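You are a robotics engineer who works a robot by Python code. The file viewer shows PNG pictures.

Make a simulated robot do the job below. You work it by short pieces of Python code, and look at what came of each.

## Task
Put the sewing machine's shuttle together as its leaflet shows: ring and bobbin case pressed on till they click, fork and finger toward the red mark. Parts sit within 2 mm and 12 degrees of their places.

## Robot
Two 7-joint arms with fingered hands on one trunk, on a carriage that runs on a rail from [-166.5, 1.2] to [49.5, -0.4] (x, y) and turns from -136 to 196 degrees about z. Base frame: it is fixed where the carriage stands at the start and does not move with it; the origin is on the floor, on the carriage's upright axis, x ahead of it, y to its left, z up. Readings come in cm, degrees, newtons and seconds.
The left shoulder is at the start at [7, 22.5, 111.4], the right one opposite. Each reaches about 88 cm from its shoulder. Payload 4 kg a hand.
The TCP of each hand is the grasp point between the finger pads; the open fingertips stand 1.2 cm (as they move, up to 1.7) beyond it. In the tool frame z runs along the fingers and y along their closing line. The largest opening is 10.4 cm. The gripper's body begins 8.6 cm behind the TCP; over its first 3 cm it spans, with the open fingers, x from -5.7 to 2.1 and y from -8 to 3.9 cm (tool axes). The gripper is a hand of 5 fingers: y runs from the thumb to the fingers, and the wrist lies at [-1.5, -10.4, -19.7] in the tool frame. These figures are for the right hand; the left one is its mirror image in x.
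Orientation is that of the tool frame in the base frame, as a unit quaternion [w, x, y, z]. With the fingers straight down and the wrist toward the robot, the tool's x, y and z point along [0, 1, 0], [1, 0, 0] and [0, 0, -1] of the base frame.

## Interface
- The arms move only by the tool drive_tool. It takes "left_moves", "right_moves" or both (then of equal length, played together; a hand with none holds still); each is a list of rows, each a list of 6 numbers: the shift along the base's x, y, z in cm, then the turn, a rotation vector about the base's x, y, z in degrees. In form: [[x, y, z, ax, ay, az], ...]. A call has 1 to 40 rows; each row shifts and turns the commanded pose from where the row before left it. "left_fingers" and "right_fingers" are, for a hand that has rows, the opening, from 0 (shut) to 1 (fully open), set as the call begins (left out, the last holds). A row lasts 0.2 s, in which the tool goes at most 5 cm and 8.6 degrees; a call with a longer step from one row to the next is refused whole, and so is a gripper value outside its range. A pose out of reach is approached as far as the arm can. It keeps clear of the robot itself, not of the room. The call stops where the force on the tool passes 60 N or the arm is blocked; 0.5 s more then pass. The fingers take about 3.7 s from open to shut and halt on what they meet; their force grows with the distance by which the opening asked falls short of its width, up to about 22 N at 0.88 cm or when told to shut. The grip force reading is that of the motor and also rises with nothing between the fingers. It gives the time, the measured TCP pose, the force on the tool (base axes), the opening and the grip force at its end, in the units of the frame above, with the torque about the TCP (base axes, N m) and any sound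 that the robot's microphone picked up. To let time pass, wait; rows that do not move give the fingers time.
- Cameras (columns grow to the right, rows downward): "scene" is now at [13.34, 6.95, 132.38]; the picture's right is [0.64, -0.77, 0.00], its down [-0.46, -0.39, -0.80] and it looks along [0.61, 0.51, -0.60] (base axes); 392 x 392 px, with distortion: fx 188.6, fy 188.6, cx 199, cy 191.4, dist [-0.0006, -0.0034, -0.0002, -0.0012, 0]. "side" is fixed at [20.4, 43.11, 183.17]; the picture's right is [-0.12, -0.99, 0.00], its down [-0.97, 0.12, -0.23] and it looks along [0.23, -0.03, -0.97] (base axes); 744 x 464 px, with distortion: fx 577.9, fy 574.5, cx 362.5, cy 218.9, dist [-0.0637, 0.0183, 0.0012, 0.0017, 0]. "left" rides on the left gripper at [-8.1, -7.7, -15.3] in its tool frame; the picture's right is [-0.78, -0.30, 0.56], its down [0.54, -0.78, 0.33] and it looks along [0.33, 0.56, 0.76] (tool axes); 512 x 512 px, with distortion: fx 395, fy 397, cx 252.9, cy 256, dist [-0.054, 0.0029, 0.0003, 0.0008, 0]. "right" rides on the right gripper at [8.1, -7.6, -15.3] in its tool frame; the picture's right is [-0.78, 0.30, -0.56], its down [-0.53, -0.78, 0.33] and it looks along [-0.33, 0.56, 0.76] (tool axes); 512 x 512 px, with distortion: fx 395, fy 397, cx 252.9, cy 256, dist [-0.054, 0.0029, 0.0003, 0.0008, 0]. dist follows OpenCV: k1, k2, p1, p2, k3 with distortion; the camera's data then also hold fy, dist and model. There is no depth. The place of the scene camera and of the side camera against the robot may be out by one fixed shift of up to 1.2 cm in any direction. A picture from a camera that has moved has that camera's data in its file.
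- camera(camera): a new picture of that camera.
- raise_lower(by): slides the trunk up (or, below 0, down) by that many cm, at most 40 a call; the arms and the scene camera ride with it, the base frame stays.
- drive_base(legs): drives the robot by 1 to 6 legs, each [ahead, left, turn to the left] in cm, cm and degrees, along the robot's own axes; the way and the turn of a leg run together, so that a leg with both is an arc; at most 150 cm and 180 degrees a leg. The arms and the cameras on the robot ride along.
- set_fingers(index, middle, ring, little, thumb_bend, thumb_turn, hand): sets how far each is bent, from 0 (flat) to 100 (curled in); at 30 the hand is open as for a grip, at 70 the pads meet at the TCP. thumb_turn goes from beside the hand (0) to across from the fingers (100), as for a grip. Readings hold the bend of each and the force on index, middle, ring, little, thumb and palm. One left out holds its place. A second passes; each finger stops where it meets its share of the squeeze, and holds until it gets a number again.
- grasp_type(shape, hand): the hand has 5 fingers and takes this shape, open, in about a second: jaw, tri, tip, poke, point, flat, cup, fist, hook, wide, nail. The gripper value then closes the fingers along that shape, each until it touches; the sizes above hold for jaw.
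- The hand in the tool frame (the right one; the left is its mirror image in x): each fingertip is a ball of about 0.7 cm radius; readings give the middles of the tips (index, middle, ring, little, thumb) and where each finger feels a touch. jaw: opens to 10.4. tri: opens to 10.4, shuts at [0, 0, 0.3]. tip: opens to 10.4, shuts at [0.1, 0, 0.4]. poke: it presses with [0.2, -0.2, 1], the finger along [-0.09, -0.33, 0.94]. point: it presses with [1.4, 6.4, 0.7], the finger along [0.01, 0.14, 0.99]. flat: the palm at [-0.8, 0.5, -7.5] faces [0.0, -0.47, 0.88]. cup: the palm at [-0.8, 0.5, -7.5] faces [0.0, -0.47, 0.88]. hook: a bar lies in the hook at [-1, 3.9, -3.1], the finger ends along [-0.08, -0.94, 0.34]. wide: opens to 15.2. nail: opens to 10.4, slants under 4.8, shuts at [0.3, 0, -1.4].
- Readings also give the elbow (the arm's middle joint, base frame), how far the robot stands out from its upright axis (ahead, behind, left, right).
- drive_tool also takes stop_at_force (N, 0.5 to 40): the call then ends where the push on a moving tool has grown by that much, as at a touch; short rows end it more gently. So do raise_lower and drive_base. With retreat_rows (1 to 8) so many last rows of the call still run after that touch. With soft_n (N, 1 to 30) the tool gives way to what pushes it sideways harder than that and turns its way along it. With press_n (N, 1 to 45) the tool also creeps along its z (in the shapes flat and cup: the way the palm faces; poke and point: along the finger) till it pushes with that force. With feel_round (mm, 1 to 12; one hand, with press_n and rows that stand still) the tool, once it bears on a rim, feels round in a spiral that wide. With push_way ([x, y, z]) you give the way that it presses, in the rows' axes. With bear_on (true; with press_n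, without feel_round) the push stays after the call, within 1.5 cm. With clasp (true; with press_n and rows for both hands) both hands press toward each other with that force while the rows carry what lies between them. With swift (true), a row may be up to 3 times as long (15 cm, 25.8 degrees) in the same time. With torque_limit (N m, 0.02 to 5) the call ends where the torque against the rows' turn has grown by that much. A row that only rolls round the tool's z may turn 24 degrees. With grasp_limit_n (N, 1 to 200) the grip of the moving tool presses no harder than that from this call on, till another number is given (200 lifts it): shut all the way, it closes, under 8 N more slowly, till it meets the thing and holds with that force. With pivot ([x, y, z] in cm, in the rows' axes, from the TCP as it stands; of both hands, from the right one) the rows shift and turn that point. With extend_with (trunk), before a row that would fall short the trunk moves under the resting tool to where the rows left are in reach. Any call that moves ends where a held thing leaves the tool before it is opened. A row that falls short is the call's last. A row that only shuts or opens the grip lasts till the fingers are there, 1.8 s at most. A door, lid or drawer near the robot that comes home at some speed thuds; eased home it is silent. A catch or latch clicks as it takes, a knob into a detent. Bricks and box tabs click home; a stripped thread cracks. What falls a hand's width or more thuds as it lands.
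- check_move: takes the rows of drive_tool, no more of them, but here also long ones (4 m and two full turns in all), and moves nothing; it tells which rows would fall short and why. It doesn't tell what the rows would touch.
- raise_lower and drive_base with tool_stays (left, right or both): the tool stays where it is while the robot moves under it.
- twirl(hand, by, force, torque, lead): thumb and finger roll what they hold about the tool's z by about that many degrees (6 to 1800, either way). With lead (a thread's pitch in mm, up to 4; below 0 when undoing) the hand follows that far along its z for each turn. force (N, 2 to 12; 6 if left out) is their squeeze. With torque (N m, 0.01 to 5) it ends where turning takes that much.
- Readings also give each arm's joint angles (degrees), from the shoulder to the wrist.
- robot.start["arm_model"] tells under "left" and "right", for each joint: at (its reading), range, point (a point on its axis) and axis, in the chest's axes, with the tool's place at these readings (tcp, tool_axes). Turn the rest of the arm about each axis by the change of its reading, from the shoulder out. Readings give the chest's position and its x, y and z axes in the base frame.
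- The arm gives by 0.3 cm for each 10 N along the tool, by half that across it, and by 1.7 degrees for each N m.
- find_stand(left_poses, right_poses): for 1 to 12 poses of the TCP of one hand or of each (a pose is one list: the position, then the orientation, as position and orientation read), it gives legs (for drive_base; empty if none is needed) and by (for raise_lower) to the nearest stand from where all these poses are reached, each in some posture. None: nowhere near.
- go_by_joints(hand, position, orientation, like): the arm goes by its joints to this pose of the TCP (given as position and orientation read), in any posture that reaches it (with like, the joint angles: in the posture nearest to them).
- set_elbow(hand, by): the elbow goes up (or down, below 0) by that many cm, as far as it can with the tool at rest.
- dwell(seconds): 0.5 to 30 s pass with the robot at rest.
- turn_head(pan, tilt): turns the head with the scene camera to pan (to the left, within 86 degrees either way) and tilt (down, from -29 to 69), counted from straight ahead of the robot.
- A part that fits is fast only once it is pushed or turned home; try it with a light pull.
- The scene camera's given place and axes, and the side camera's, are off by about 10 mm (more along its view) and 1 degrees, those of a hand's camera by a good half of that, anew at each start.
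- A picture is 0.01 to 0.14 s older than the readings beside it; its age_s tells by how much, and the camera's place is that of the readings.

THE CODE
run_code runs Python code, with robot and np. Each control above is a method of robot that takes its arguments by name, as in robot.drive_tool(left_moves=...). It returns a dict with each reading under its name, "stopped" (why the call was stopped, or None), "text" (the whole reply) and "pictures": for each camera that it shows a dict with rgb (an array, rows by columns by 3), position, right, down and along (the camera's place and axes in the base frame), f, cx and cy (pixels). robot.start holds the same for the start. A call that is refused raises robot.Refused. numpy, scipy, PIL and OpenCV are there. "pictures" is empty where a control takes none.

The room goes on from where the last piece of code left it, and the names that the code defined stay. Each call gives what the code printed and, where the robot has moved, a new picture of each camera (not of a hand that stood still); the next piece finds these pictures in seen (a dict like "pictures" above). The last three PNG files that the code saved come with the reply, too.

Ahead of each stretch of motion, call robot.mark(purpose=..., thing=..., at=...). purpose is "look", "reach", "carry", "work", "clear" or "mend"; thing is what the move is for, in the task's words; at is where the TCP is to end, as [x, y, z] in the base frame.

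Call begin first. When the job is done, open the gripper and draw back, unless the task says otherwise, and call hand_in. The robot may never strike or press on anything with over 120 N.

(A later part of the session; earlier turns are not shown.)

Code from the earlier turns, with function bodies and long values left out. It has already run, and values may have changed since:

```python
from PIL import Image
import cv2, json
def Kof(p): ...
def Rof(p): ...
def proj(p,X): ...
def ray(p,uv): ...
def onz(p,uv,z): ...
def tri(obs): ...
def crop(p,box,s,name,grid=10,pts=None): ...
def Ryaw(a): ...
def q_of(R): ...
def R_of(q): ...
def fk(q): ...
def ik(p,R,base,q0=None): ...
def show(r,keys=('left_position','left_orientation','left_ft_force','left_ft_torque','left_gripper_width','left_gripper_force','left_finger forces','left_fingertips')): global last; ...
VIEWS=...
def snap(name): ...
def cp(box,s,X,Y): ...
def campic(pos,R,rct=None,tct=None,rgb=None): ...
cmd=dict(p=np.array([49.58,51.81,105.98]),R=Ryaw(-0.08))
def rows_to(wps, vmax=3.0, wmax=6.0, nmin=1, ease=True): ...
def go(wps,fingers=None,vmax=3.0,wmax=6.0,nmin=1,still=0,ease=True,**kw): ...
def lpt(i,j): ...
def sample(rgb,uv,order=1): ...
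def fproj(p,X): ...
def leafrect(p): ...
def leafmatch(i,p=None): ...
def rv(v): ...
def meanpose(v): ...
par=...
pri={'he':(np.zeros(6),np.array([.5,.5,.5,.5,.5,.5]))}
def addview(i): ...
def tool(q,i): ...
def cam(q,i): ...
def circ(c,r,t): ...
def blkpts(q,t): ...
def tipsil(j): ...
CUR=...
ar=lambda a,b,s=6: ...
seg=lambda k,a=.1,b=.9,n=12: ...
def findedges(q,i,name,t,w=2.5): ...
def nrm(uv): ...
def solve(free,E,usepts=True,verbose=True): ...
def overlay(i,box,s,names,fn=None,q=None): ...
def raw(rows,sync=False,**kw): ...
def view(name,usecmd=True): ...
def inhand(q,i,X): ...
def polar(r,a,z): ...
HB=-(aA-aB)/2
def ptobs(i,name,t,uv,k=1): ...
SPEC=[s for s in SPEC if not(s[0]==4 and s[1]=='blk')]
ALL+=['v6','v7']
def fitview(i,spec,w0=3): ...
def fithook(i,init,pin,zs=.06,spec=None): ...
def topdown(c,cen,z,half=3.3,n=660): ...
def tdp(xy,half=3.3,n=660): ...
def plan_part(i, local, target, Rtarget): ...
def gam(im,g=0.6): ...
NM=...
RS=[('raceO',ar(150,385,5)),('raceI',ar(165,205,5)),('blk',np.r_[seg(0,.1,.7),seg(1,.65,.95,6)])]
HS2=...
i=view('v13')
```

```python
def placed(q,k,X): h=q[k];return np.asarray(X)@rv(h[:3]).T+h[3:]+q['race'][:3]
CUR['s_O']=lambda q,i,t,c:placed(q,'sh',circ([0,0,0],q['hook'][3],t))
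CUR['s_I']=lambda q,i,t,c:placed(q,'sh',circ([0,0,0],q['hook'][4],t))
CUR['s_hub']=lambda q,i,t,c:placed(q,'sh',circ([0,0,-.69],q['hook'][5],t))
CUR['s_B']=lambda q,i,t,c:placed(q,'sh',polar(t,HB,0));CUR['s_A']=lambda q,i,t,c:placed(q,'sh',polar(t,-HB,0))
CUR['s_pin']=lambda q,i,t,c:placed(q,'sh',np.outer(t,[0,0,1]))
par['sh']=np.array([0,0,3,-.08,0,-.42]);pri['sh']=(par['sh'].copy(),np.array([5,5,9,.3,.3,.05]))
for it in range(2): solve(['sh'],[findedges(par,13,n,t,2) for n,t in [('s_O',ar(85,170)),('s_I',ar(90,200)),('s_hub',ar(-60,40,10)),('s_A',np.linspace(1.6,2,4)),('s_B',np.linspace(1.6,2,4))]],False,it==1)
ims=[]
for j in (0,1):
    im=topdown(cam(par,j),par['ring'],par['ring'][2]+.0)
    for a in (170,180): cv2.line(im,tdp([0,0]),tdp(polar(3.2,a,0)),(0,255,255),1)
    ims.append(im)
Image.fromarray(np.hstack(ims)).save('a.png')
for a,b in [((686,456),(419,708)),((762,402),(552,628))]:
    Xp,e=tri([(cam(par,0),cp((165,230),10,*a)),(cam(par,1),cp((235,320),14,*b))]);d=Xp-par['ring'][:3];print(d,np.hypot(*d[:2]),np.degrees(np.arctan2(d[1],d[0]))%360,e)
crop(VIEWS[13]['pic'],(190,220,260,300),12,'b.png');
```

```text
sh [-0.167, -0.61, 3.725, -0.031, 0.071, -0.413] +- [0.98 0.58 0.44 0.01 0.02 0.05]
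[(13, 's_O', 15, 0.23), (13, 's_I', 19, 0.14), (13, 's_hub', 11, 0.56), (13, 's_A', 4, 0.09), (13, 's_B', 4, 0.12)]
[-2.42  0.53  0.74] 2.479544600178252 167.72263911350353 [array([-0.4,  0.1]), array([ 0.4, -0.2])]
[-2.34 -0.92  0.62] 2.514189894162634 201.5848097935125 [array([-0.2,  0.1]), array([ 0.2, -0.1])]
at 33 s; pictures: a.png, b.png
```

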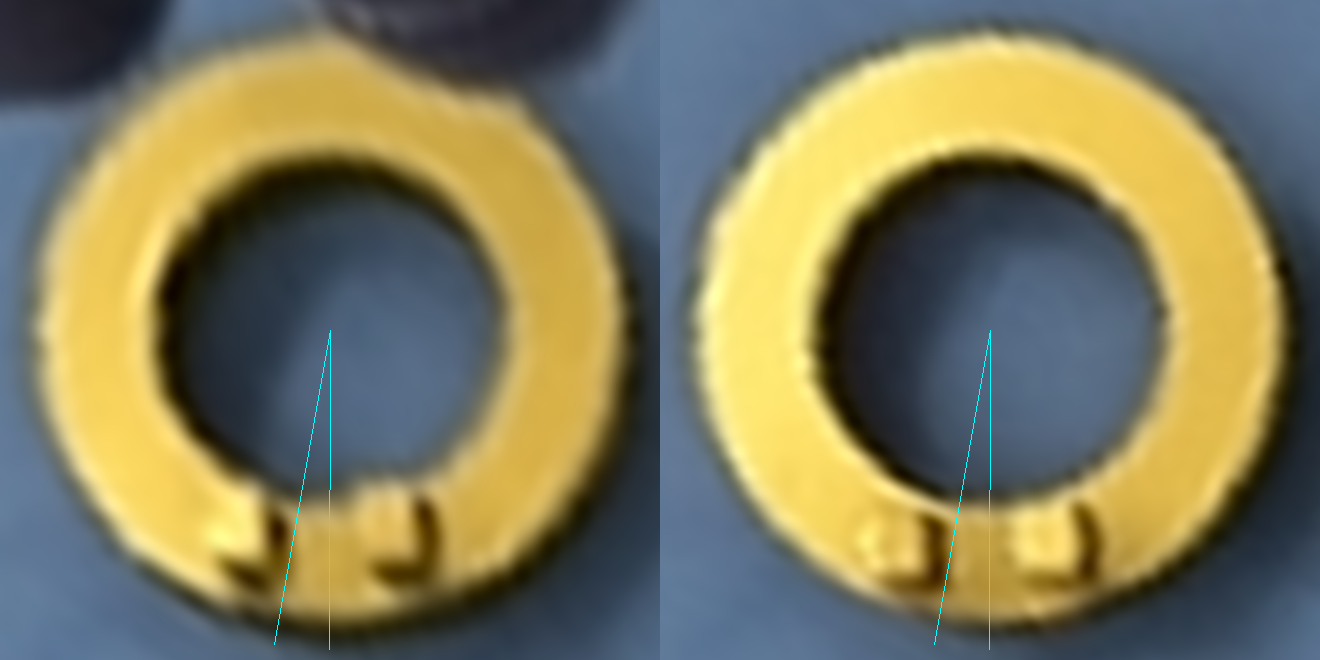

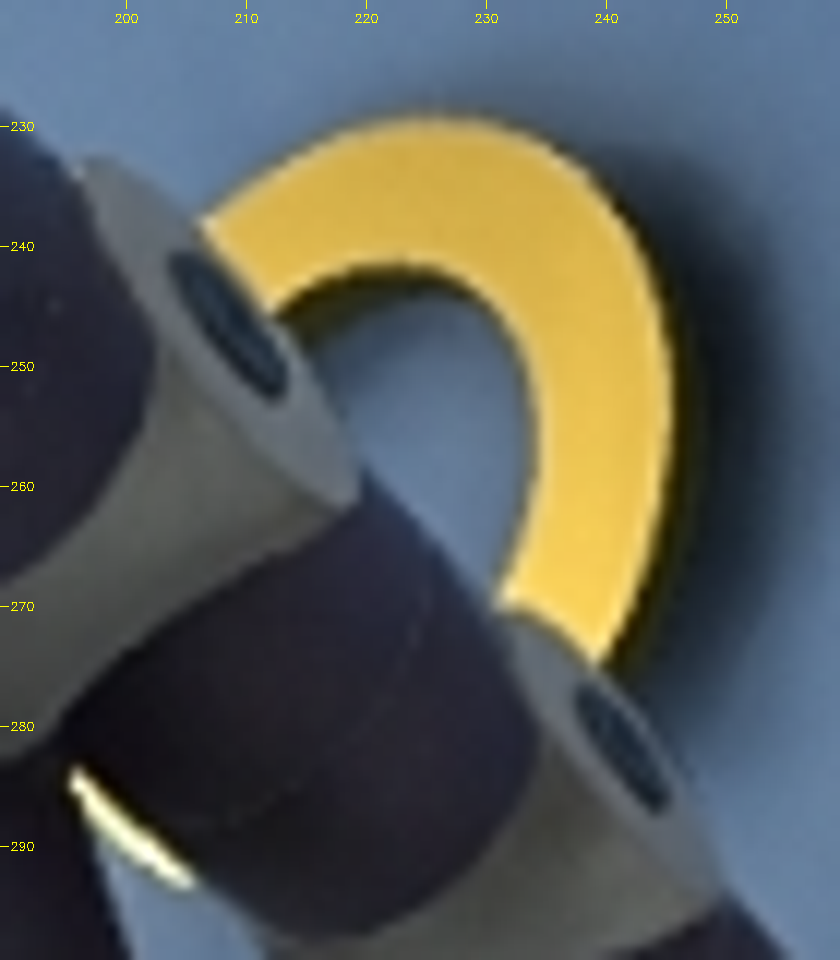

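```python
robot.mark(purpose='reach',thing='ring',at=[60.8,66.55,77.2])
r=robot.grasp_type(shape='tri',hand='left'); last=r
r=go([((58.5,65.3,84.5),Ryaw(2)),((60.78,66.55,80.3),Ryaw(2))],fingers=0.70,vmax=2.4)
i=view('v14')
overlay(i,(195,240,355,450),6,['ringO','ringI'],'a.png');
```

```text
clock: 36.3
left_position: [60.76, 66.65, 80.25]
left_orientation: [0.001, 0.696, 0.718, -0.002]
left_ft_force: [-0.7, -0.6, -0.4]
left_ft_torque: [-0.01, 0.01, 0.0]
left_gripper_width: 7.36
left_gripper_force: 0.1
left_shape: tri
left_bend: [42.0, 42.0, 95.0, 96.0, 41.0, 99.0]
left_finger forces: [0.1, 0.0, 0.0, 0.0, 0.0, 0.1]
left_fingertips: [[-0.86, 4.3, 0.41], [0.95, 4.37, 0.37], [2.46, -0.68, -5.47], [3.64, -0.87, -6.08], [0.05, -4.47, 0.24]]
left_joint angles: [-17.6, 73.4, 19.2, 75.0, 88.2, -52.1, -22.9]
left_elbow: [20.84, 55.3, 102.23]
left joints allow a turn about the tool's z of: [60.0, -170.0]
robot x, y, heading: [14.85, -0.24, -0.2]
chest position: [14.99, -0.06, 111.44]
cmd [60.78 66.55 80.3 ] err [-0.02  0.1  -0.05] [-0.24  0.08 -0.22] stopped None
view 14 cam-derived tcp [60.76 66.6  80.19]
at 36 s; pictures: scene, left, side, a.png
```

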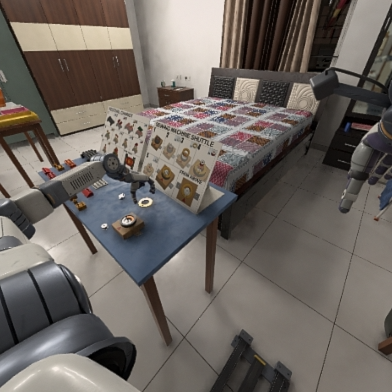

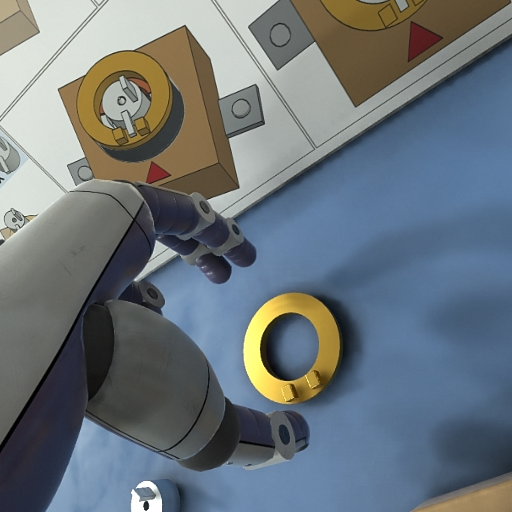

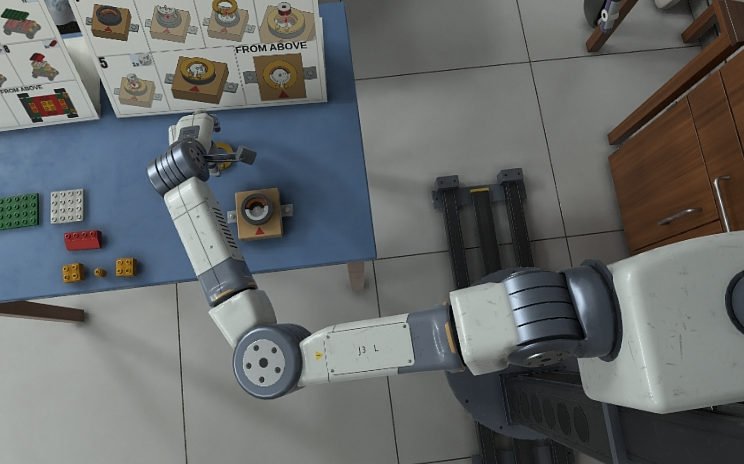

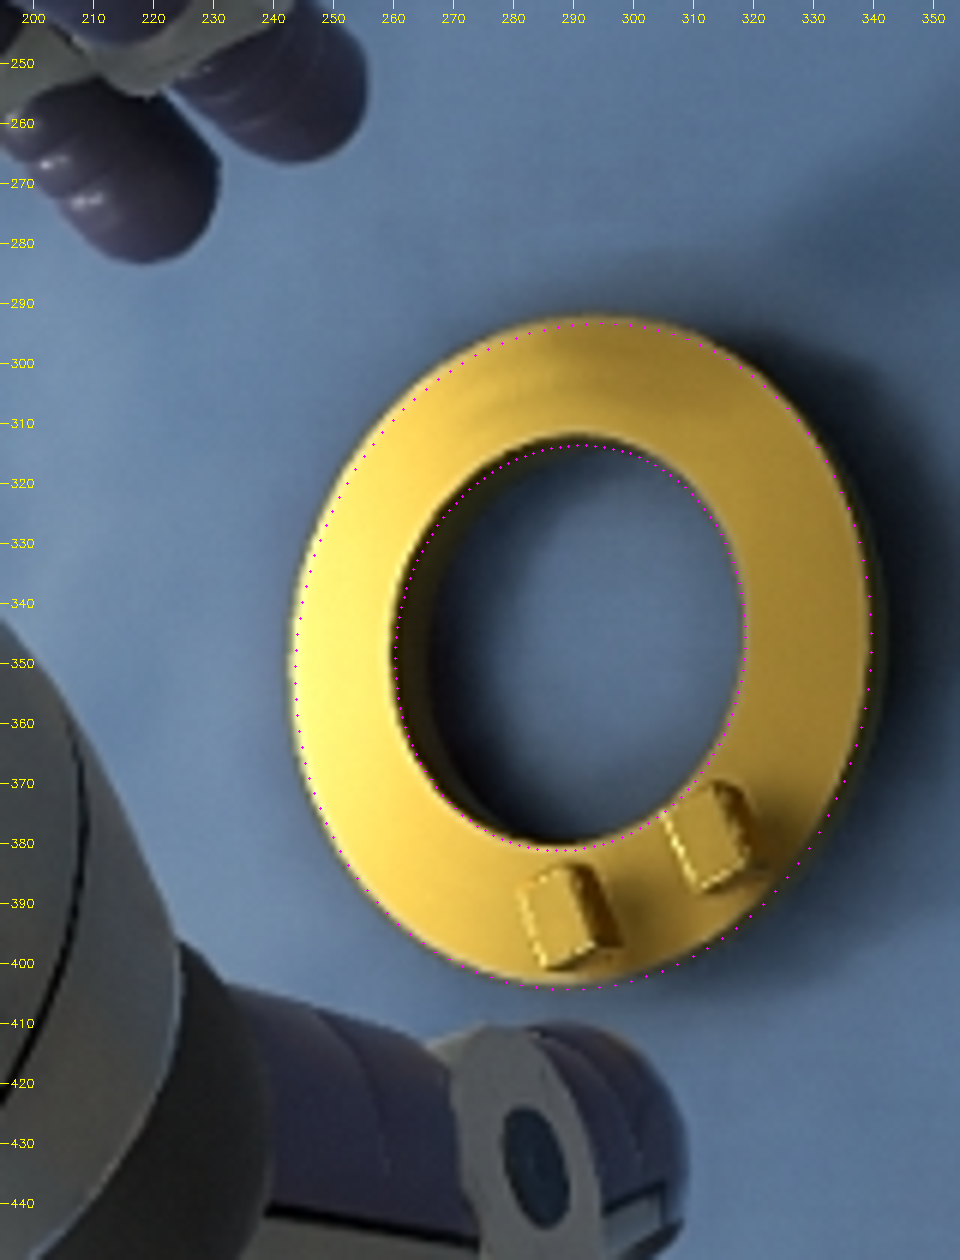

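```python
print(leafmatch(13),leafmatch(14),leafmatch(9))
SPEC=[s for s in SPEC if not(s[0]==7 and s[1]=='raceI')]
SPEC+=[(13,n,t) for n,t in RS if n!='raceI']+[(13,'raceI',ar(70,130)),(13,'ringO',ar(-110,40,8)),(13,'ringI',ar(-110,40,10)),(14,'ringO',ar(-150,150,6)),(14,'ringI',ar(-140,170,8))]+[(9,n,t) for n,t in RS if n!='raceI']
ALL+=['v13','v14','v9']
for it,w in enumerate((2.5,1.5)):
    E=[findedges(par,*s,w=(w if s[0]==14 else 1.5)) for s in SPEC]
    o=solve(ALL,E,verbose=False)
for k in ('he','race','blk','hook','ring','v14','v13'): print(k,par[k].round(3).tolist(),o['sd'][k])
par['rh']=np.array([.7,.3])
CUR['ringIb']=lambda q,i,t,c:circ(q['ring'][:3]-[0,0,q['rh'][0]],q['ring'][4],t)
CUR['ringOb']=lambda q,i,t,c:circ(q['ring'][:3]-[0,0,q['rh'][1]],q['ring'][3],t)
for it in range(2): solve(['rh'],[findedges(par,14,'ringIb',ar(10,100),2),findedges(par,14,'ringOb',ar(-140,-80),1.2)],False,it==1)
print(tool(par,14)[0])
ims=[]
for dz in (0,.45):
    im=topdown(cam(par,14),par['ring'],par['ring'][2]+dz)
    for a in (180,): cv2.line(im,tdp([0,0]),tdp(polar(3.2,a,0)),(0,255,255),1)
    ims.append(im)
Image.fromarray(np.hstack(ims)).save('a.png')
Image.fromarray(gam(overlay(14,(235,285,355,415),8,['ringIb','ringOb']))).save('b.png')
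crop(VIEWS[14]['pic'],(65,40,195,170),9,'c.png');
```

```text
13 2 8
he [0.233, 0.095, -0.574, -0.015, 0.378, 0.277] [0.09 0.08 0.12 0.05 0.04 0.08]
race [48.375, 59.624, 80.218, 2.9, 2.229] [0.04 0.05 0.08 0.01 0.01]
blk [-0.446, 78.799, 4.981, 3.942, 3.922] [0.15 0.08 0.01 0.01 0.01]
hook [51.197, 48.781, 76.942, 2.102, 1.448, 0.779, 76.249] [0.04 0.05 0.08 0.01 0.01 0.01 0.08]
ring [60.757, 66.635, 76.71, 2.904, 1.784] [0.05 0.05 0.09 0.01 0.01]
v14 [-0.011, 0.043, 0.081, -0.022, 0.007, -0.077] [0.09 0.1  0.08 0.03 0.03 0.03]
v13 [0.009, 0.002, 0.044, 0.025, -0.006, -0.076] [0.07 0.06 0.05 0.02 0.02 0.03]
rh [0.637, -0.002] +- [0.01 0.02]
[(14, 'ringIb', 12, 0.17), (14, 'ringOb', 11, 0.11)]
[60.75 66.61 80.17]
at 36 s; pictures: a.png, b.png, c.png
```

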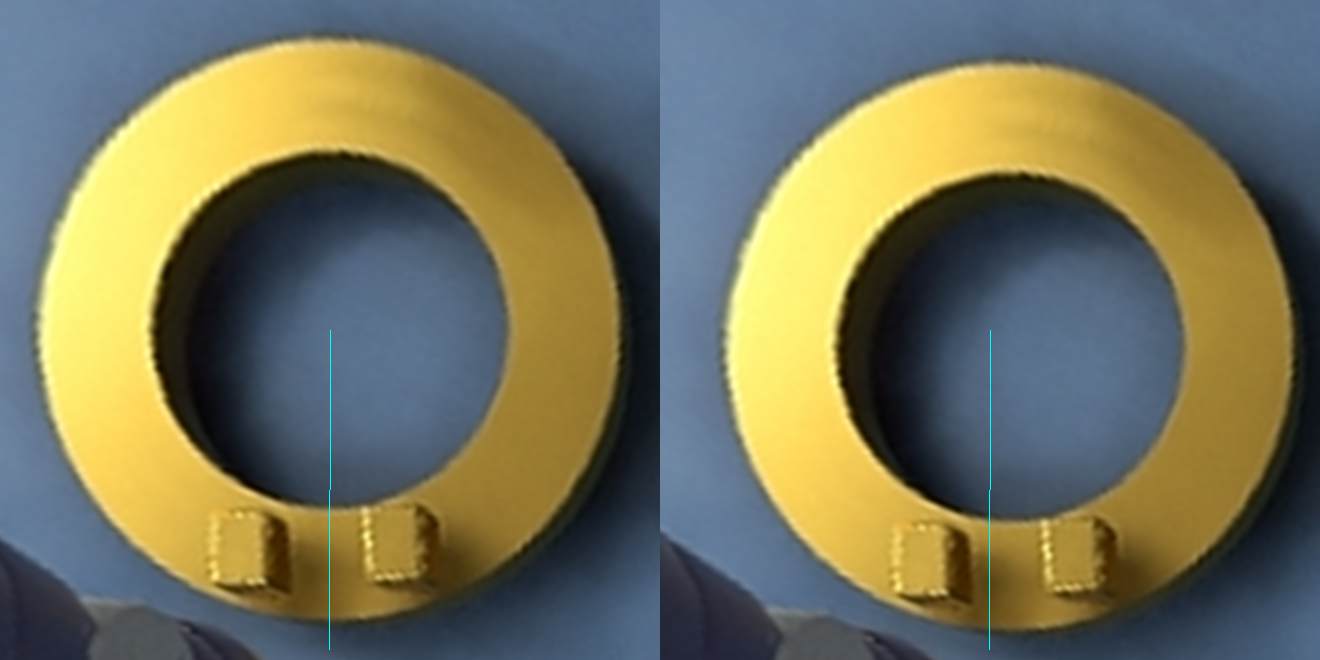

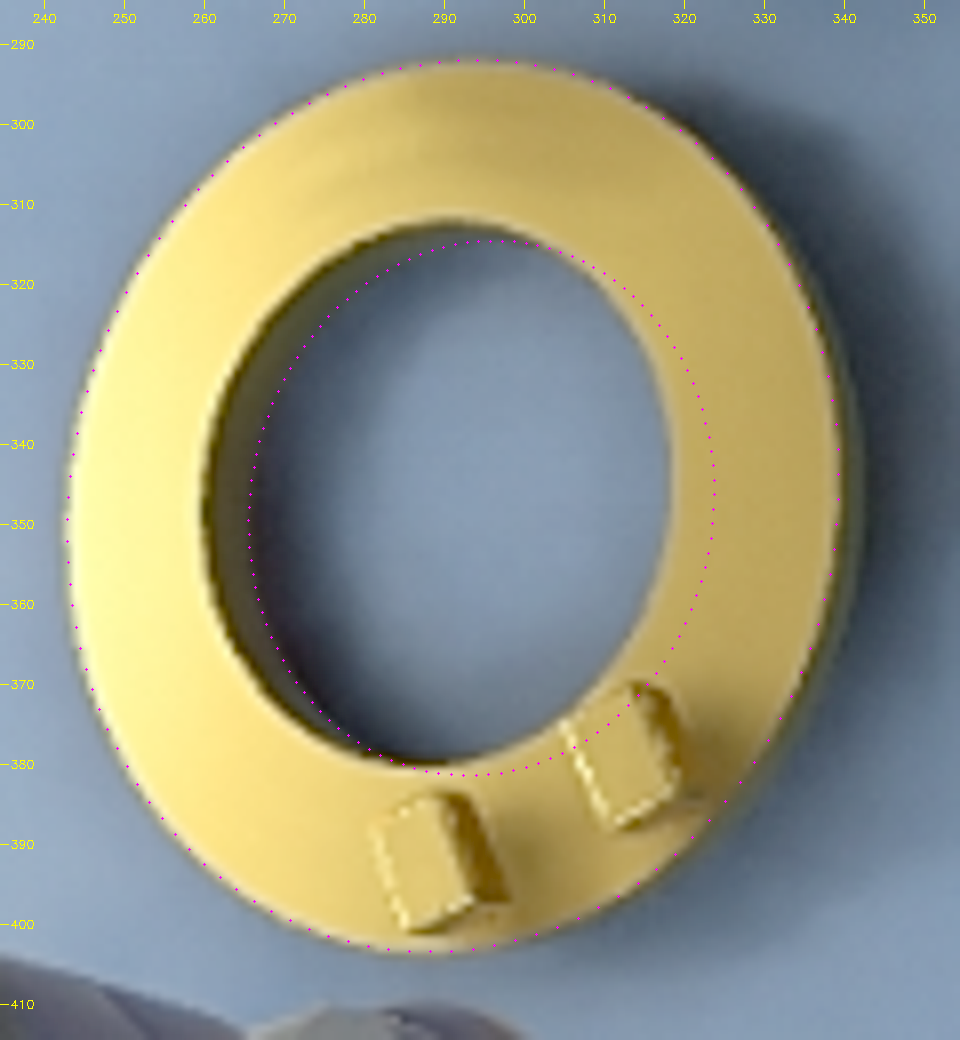

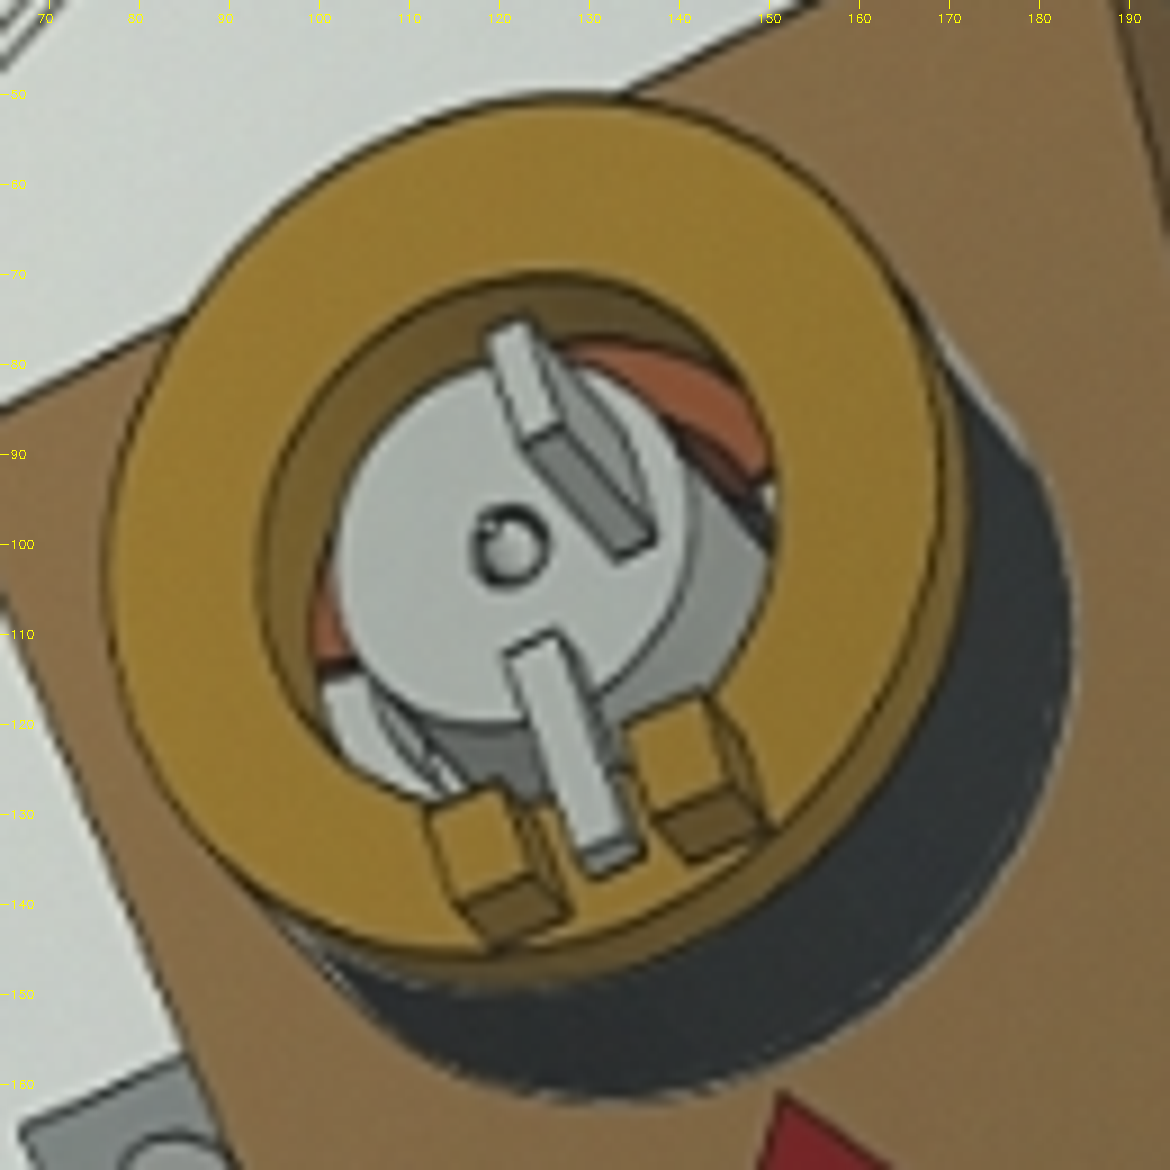

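```python
RC=par['race'][:3].copy()
cmd['p']=np.array([60.76,66.6,80.2])
r=go([((60.76,66.6,77.4),Ryaw(2))],fingers=0.65,vmax=0.8)
r=raw([[0,0,0]]*3,press_n=2,sync=True)
i=view('v15',usecmd=False)
overlay(i,(195,240,355,450),6,['ringO','ringI'],'a.png');
```

```text
clock: 37.6
left_position: [60.77, 66.56, 77.32]
left_orientation: [0.0, 0.694, 0.72, -0.002]
left_ft_force: [-0.5, -0.5, -0.5]
left_ft_torque: [0.04, 0.04, -0.03]
left_gripper_width: 6.9
left_gripper_force: 0.0
left_shape: tri
left_bend: [44.0, 44.0, 95.0, 96.0, 43.0, 99.0]
left_finger forces: [0.0, 0.0, 0.1, 0.0, 0.0, 0.0]
left_fingertips: [[-0.8, 4.1, 0.39], [0.96, 4.14, 0.4], [2.46, -0.68, -5.47], [3.68, -0.77, -6.26], [-0.04, -4.1, 0.31]]
left_joint angles: [-14.3, 72.2, 13.0, 73.0, 88.7, -48.7, -24.6]
left_elbow: [21.32, 55.32, 101.37]
left joints allow a turn about the tool's z of: [60.0, -170.0]
robot x, y, heading: [14.85, -0.24, -0.2]
chest position: [14.97, -0.02, 111.32]
cmd [60.76 66.6  77.4 ] err [ 0.01 -0.04 -0.08] [-0.16  0.16  0.11] stopped None
clock: 38.5
left_position: [60.93, 66.51, 77.2]
left_orientation: [0.001, 0.694, 0.72, 0.0]
left_ft_force: [-0.4, 0.0, 1.7]
left_mean force: [-0.01, -0.03, 0.47]
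left_ft_torque: [0.03, -0.07, -0.01]
left_gripper_width: 6.88
left_gripper_force: 0.1
left_shape: tri
left_bend: [44.0, 44.0, 95.0, 96.0, 43.0, 99.0]
left_finger forces: [0.1, 2.2, 0.1, 0.1, 0.0, 0.1]
left_fingertips: [[-0.8, 4.1, 0.39], [0.97, 3.96, 0.39], [2.46, -0.68, -5.47], [3.68, -0.77, -6.26], [-0.04, -4.1, 0.31]]
left_touch: [-, [1.15, 3.99, 1.21], -, -, -]
left_joint angles: [-14.0, 72.0, 12.8, 72.9, 88.6, -48.5, -24.8]
left_elbow: [21.05, 55.08, 101.24]
left joints allow a turn about the tool's z of: [60.0, -170.0]
robot x, y, heading: [14.85, -0.24, -0.2]
chest position: [14.96, -0.05, 111.32]
cmd [60.76 66.6  77.4 ] err [ 0.17 -0.09 -0.2 ] [-0.08 -0.08  0.11] stopped None
view 15 cam-derived tcp [60.99 66.32 77.12]
at 39 s; pictures: scene, left, side, a.png
```

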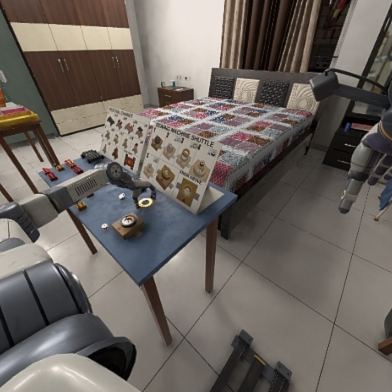

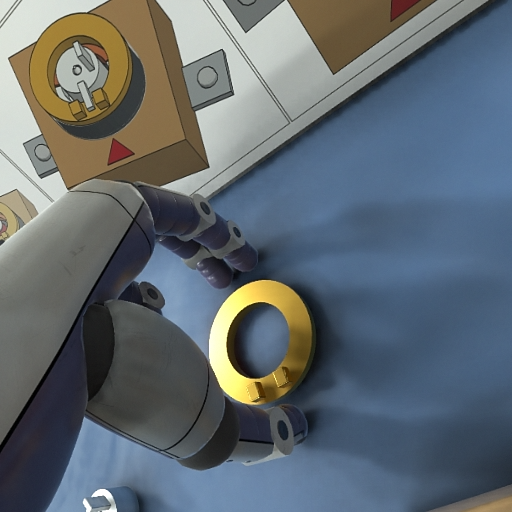

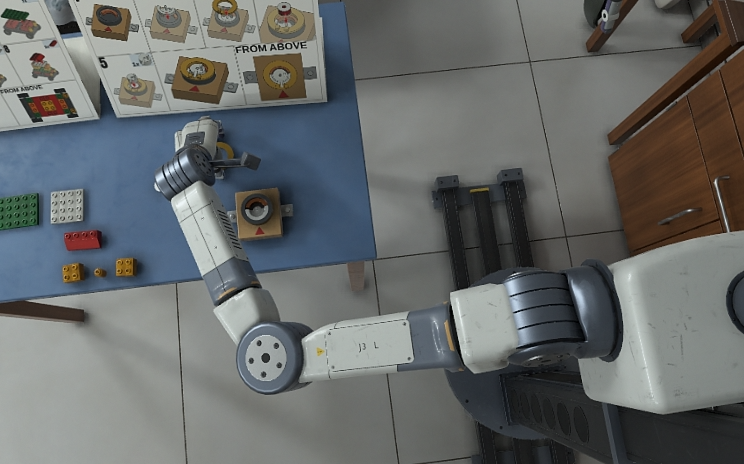

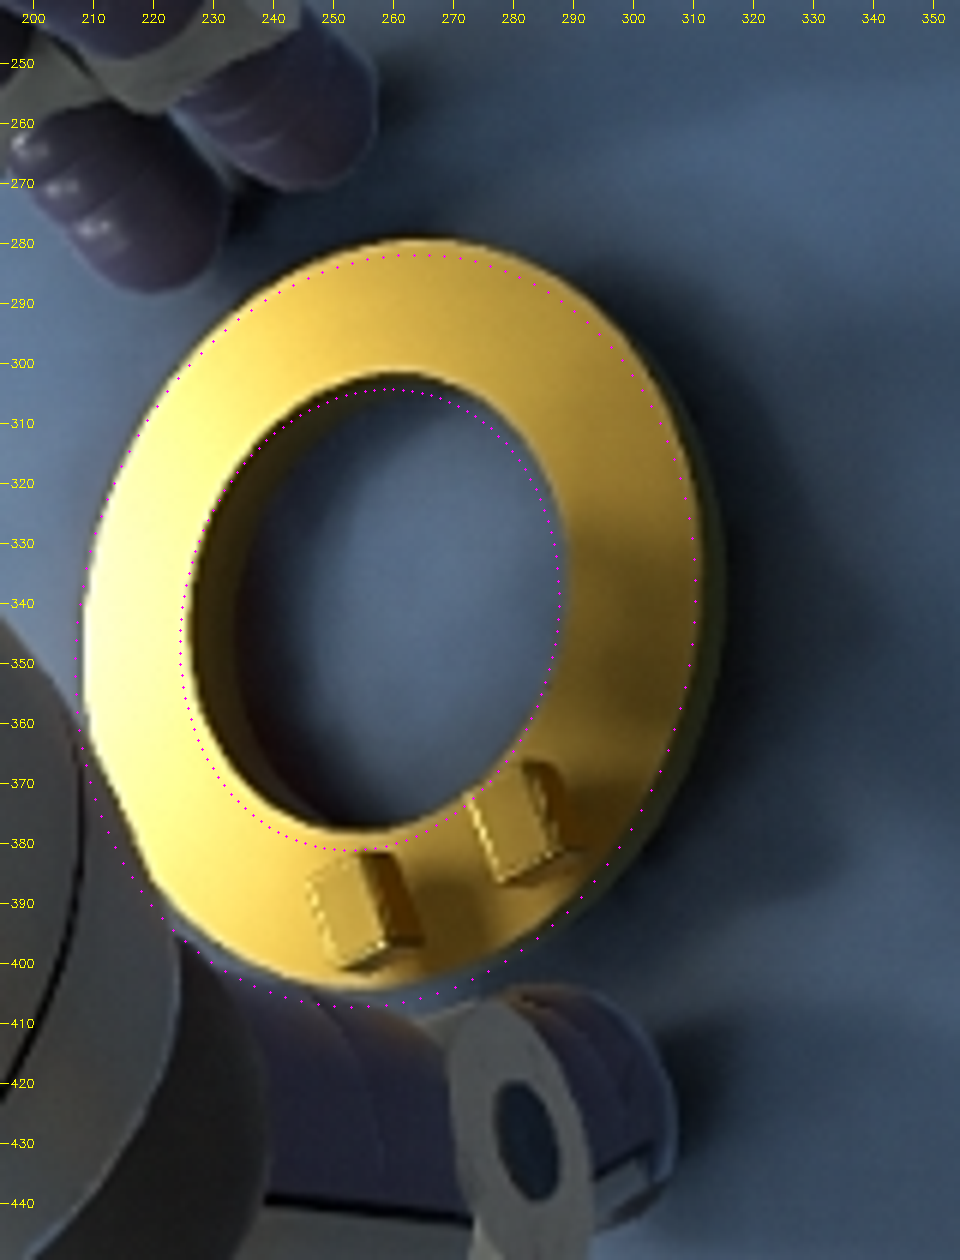

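```python
r=raw([[0,0,0]]*3,left_fingers=0.0,grasp_limit_n=10)
i=view('v16',usecmd=False)
crop(VIEWS[i]['pic'],(195,240,355,450),6,'a.png');
if 5.0<r['left_gripper_width']<6.2:
    robot.mark(purpose='carry',thing='ring',at=[48.35,59.6,81.0])
    r=go([((60.76,66.6,79.5),Ryaw(2))],vmax=0.7)
    i=view('v17')
    crop(VIEWS[i]['pic'],(195,240,355,450),6,'b.png');
```

```text
clock: 40.9
left_position: [60.95, 66.5, 77.25]
left_orientation: [0.001, 0.694, 0.72, 0.0]
left_ft_force: [0.5, -0.2, 2.7]
left_mean force: [0.18, -0.15, 3.1]
left_ft_torque: [-0.02, 0.02, 0.02]
left_gripper_width: 4.89
left_gripper_force: 6.6
left_shape: tri
left_bend: [52.0, 52.0, 99.0, 100.0, 49.0, 100.0]
left_finger forces: [2.5, 3.1, 0.1, 0.0, 5.1, 0.0]
left_fingertips: [[-0.95, 3.0, 0.37], [0.92, 2.97, 0.38], [2.51, -0.71, -6.13], [3.55, -0.63, -6.85], [-0.14, -3.68, 0.27]]
left_touch: [[-0.78, 2.46, 0.62], [0.69, 2.61, 0.61], -, -, [0.16, -3.1, 0.61]]
left_joint angles: [-13.9, 72.0, 12.7, 72.9, 88.6, -48.5, -24.6]
left_elbow: [21.18, 55.04, 101.31]
left joints allow a turn about the tool's z of: [60.0, -170.0]
robot x, y, heading: [14.86, -0.24, -0.2]
chest position: [14.87, -0.09, 111.37]
cmd [60.76 66.6  77.2 ] err [ 0.19 -0.1   0.05] [-0.08 -0.08  0.11] stopped None
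view 16 cam-derived tcp [61.   66.31 77.17]
at 41 s; pictures: scene, left, side, a.png
```

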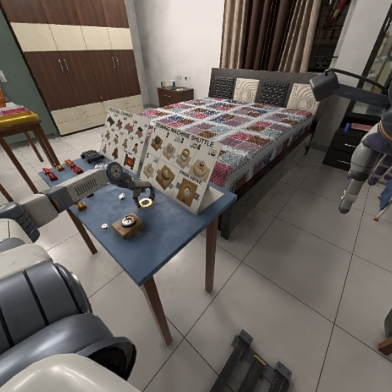

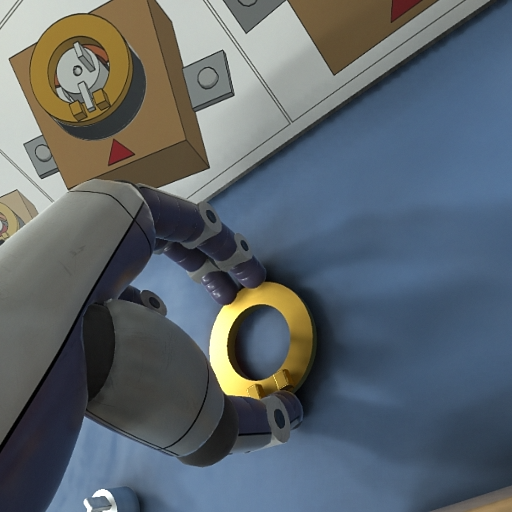

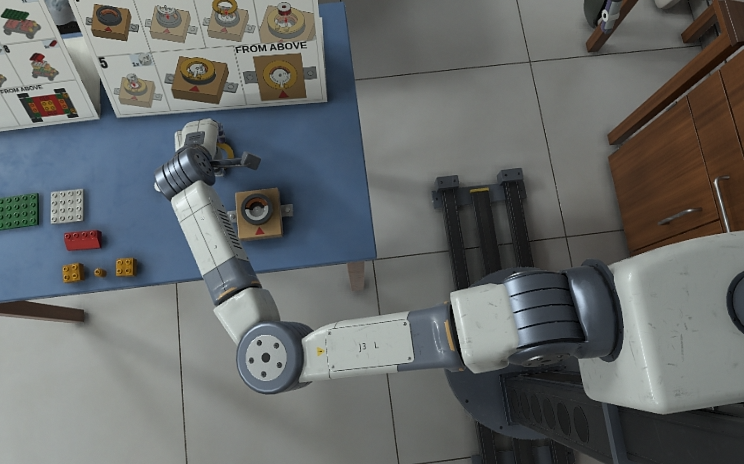

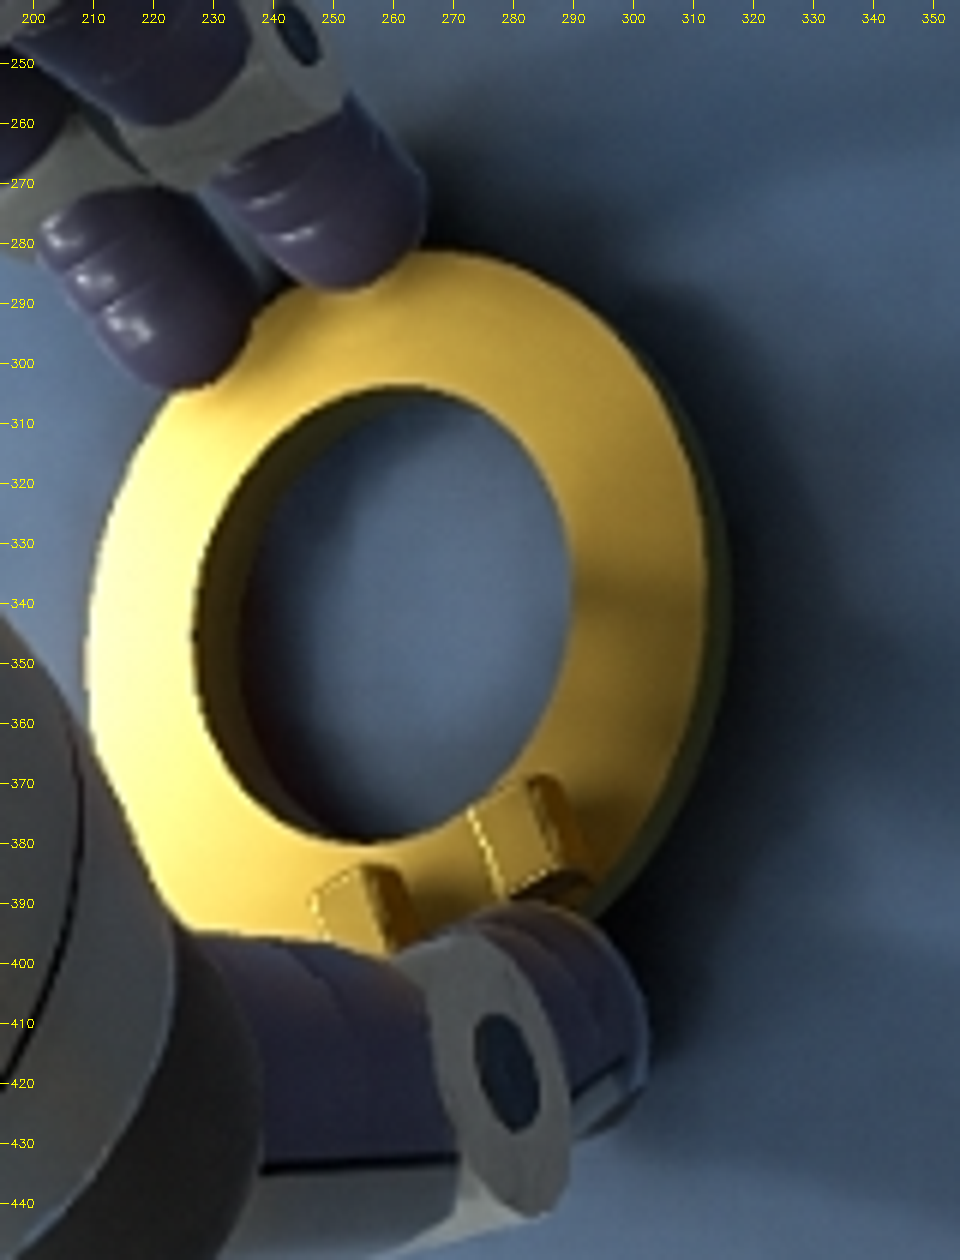

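```python
robot.mark(purpose='carry',thing='ring',at=[48.6,59.6,81.1])
r=go([((60.76,66.6,79.5),Ryaw(2))],vmax=0.6)
i=view('v17',usecmd=False)
crop(VIEWS[i]['pic'],(195,240,355,450),6,'b.png');
```

```text
clock: 42.1
left_position: [60.82, 66.6, 79.28]
left_orientation: [0.0, 0.694, 0.72, -0.001]
left_ft_force: [-0.8, 0.0, 0.9]
left_ft_torque: [-0.01, -0.01, 0.0]
left_gripper_width: 2.98
left_gripper_force: 0.1
left_shape: tri
left_bend: [60.0, 60.0, 96.0, 97.0, 57.0, 100.0]
left_finger forces: [0.1, 0.1, 0.1, 0.0, 0.0, 0.1]
left_fingertips: [[-0.83, 1.98, 0.4], [0.95, 2.03, 0.46], [2.49, -0.65, -5.64], [3.69, -0.87, -6.31], [-0.01, -2.17, 0.14]]
left_joint angles: [-16.8, 73.4, 16.9, 74.6, 88.6, -50.5, -23.0]
left_elbow: [20.97, 55.15, 102.23]
left joints allow a turn about the tool's z of: [60.0, -170.0]
robot x, y, heading: [14.85, -0.24, -0.2]
chest position: [14.9, -0.04, 111.37]
stopped in row 5 (left hand): the held thing left the tool; the commanded pose is now the measured one
cmd [60.76 66.6  79.5 ] err [ 0.06  0.   -0.22] [-0.08  0.08  0.11] stopped stopped in row 5 (left hand): the held thing left the tool; the commanded pose is now the measured one
view 17 cam-derived tcp [60.7  66.56 79.25]
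at 42 s; pictures: scene, left, side, b.png
```

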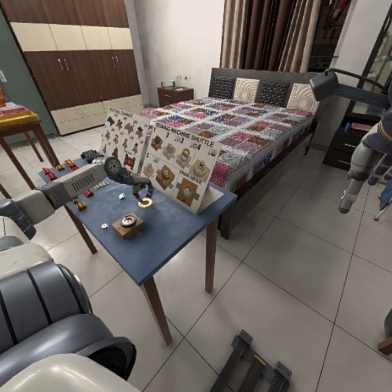

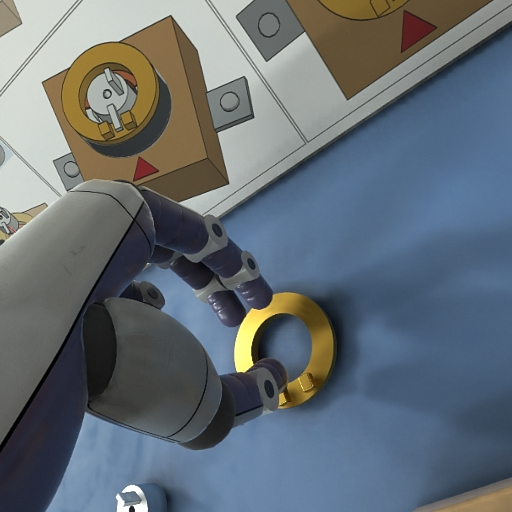

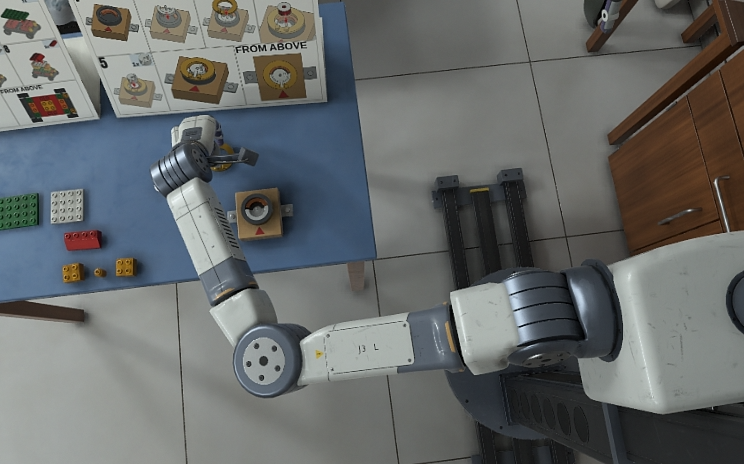

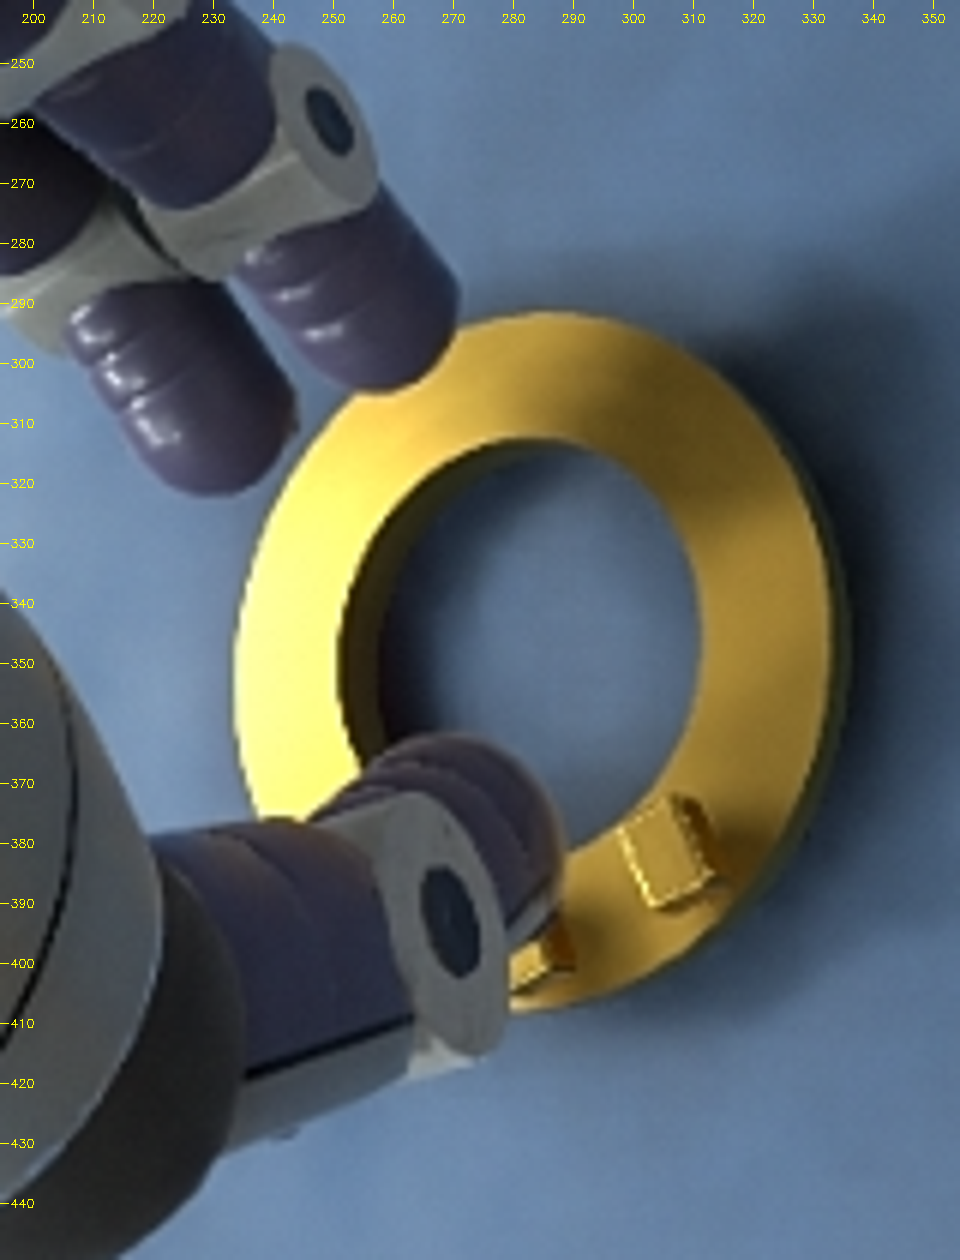

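```python
robot.mark(purpose='mend',thing='ring',at=[60.7,66.6,76.5])
cmd['p']=np.array([60.76,66.58,79.27])
r=robot.grasp_type(shape='nail',hand='left'); show(r)
r=raw([[0,0,0]],left_fingers=0.64)
i=view('v18',usecmd=False)
Image.fromarray(gam(crop(VIEWS[i]['pic'],(175,200,355,470),5,None),.7)).save('a.png')
```

```text
clock: 43.4
left_position: [60.84, 66.61, 79.3]
left_orientation: [0.0, 0.694, 0.72, -0.001]
left_ft_force: [0.3, 0.3, 0.3]
left_ft_torque: [0.02, -0.02, 0.0]
left_gripper_width: 9.53
left_gripper_force: 0.0
left_shape: nail
left_bend: [33.0, 91.0, 95.0, 96.0, 31.0, 97.0]
left_finger forces: [0.0, 0.1, 0.0, 0.0, 0.0, 0.0]
left_fingertips: [[-0.24, 5.59, 0.27], [0.94, -0.48, -4.29], [2.52, -0.72, -5.51], [3.67, -0.89, -6.13], [-0.03, -5.77, 0.23]]
left_joint angles: [-16.8, 73.4, 16.8, 74.6, 88.6, -50.4, -23.1]
left_elbow: [20.97, 55.15, 102.23]
robot x, y, heading: [14.85, -0.24, -0.2]
chest position: [14.89, -0.04, 111.37]
clock: 44.6
left_position: [60.84, 66.61, 79.29]
left_orientation: [0.0, 0.694, 0.72, -0.001]
left_ft_force: [0.3, -0.4, -0.4]
left_mean force: [-0.02, 0.01, 0.01]
left_ft_torque: [0.01, -0.01, -0.02]
left_gripper_width: 6.82
left_gripper_force: 0.1
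left_shape: nail
left_bend: [46.0, 93.0, 95.0, 97.0, 41.0, 100.0]
left_finger forces: [0.0, 0.0, 0.0, 0.0, 0.0, 0.0]
left_fingertips: [[0.08, 4.02, -0.06], [0.82, -0.48, -4.71], [2.52, -0.72, -5.51], [3.71, -0.84, -6.14], [-0.03, -4.22, 0.15]]
left_joint angles: [-16.8, 73.4, 16.8, 74.6, 88.6, -50.4, -23.1]
left_elbow: [20.97, 55.15, 102.23]
left joints allow a turn about the tool's z of: [60.0, -170.0]
robot x, y, heading: [14.85, -0.24, -0.2]
chest position: [14.89, -0.04, 111.37]
cmd [60.76 66.58 79.27] err [0.08 0.03 0.02] [-0.08  0.08  0.11] stopped None
view 18 cam-derived tcp [60.72 66.57 79.25]
at 45 s; pictures: scene, left, side, a.png
```

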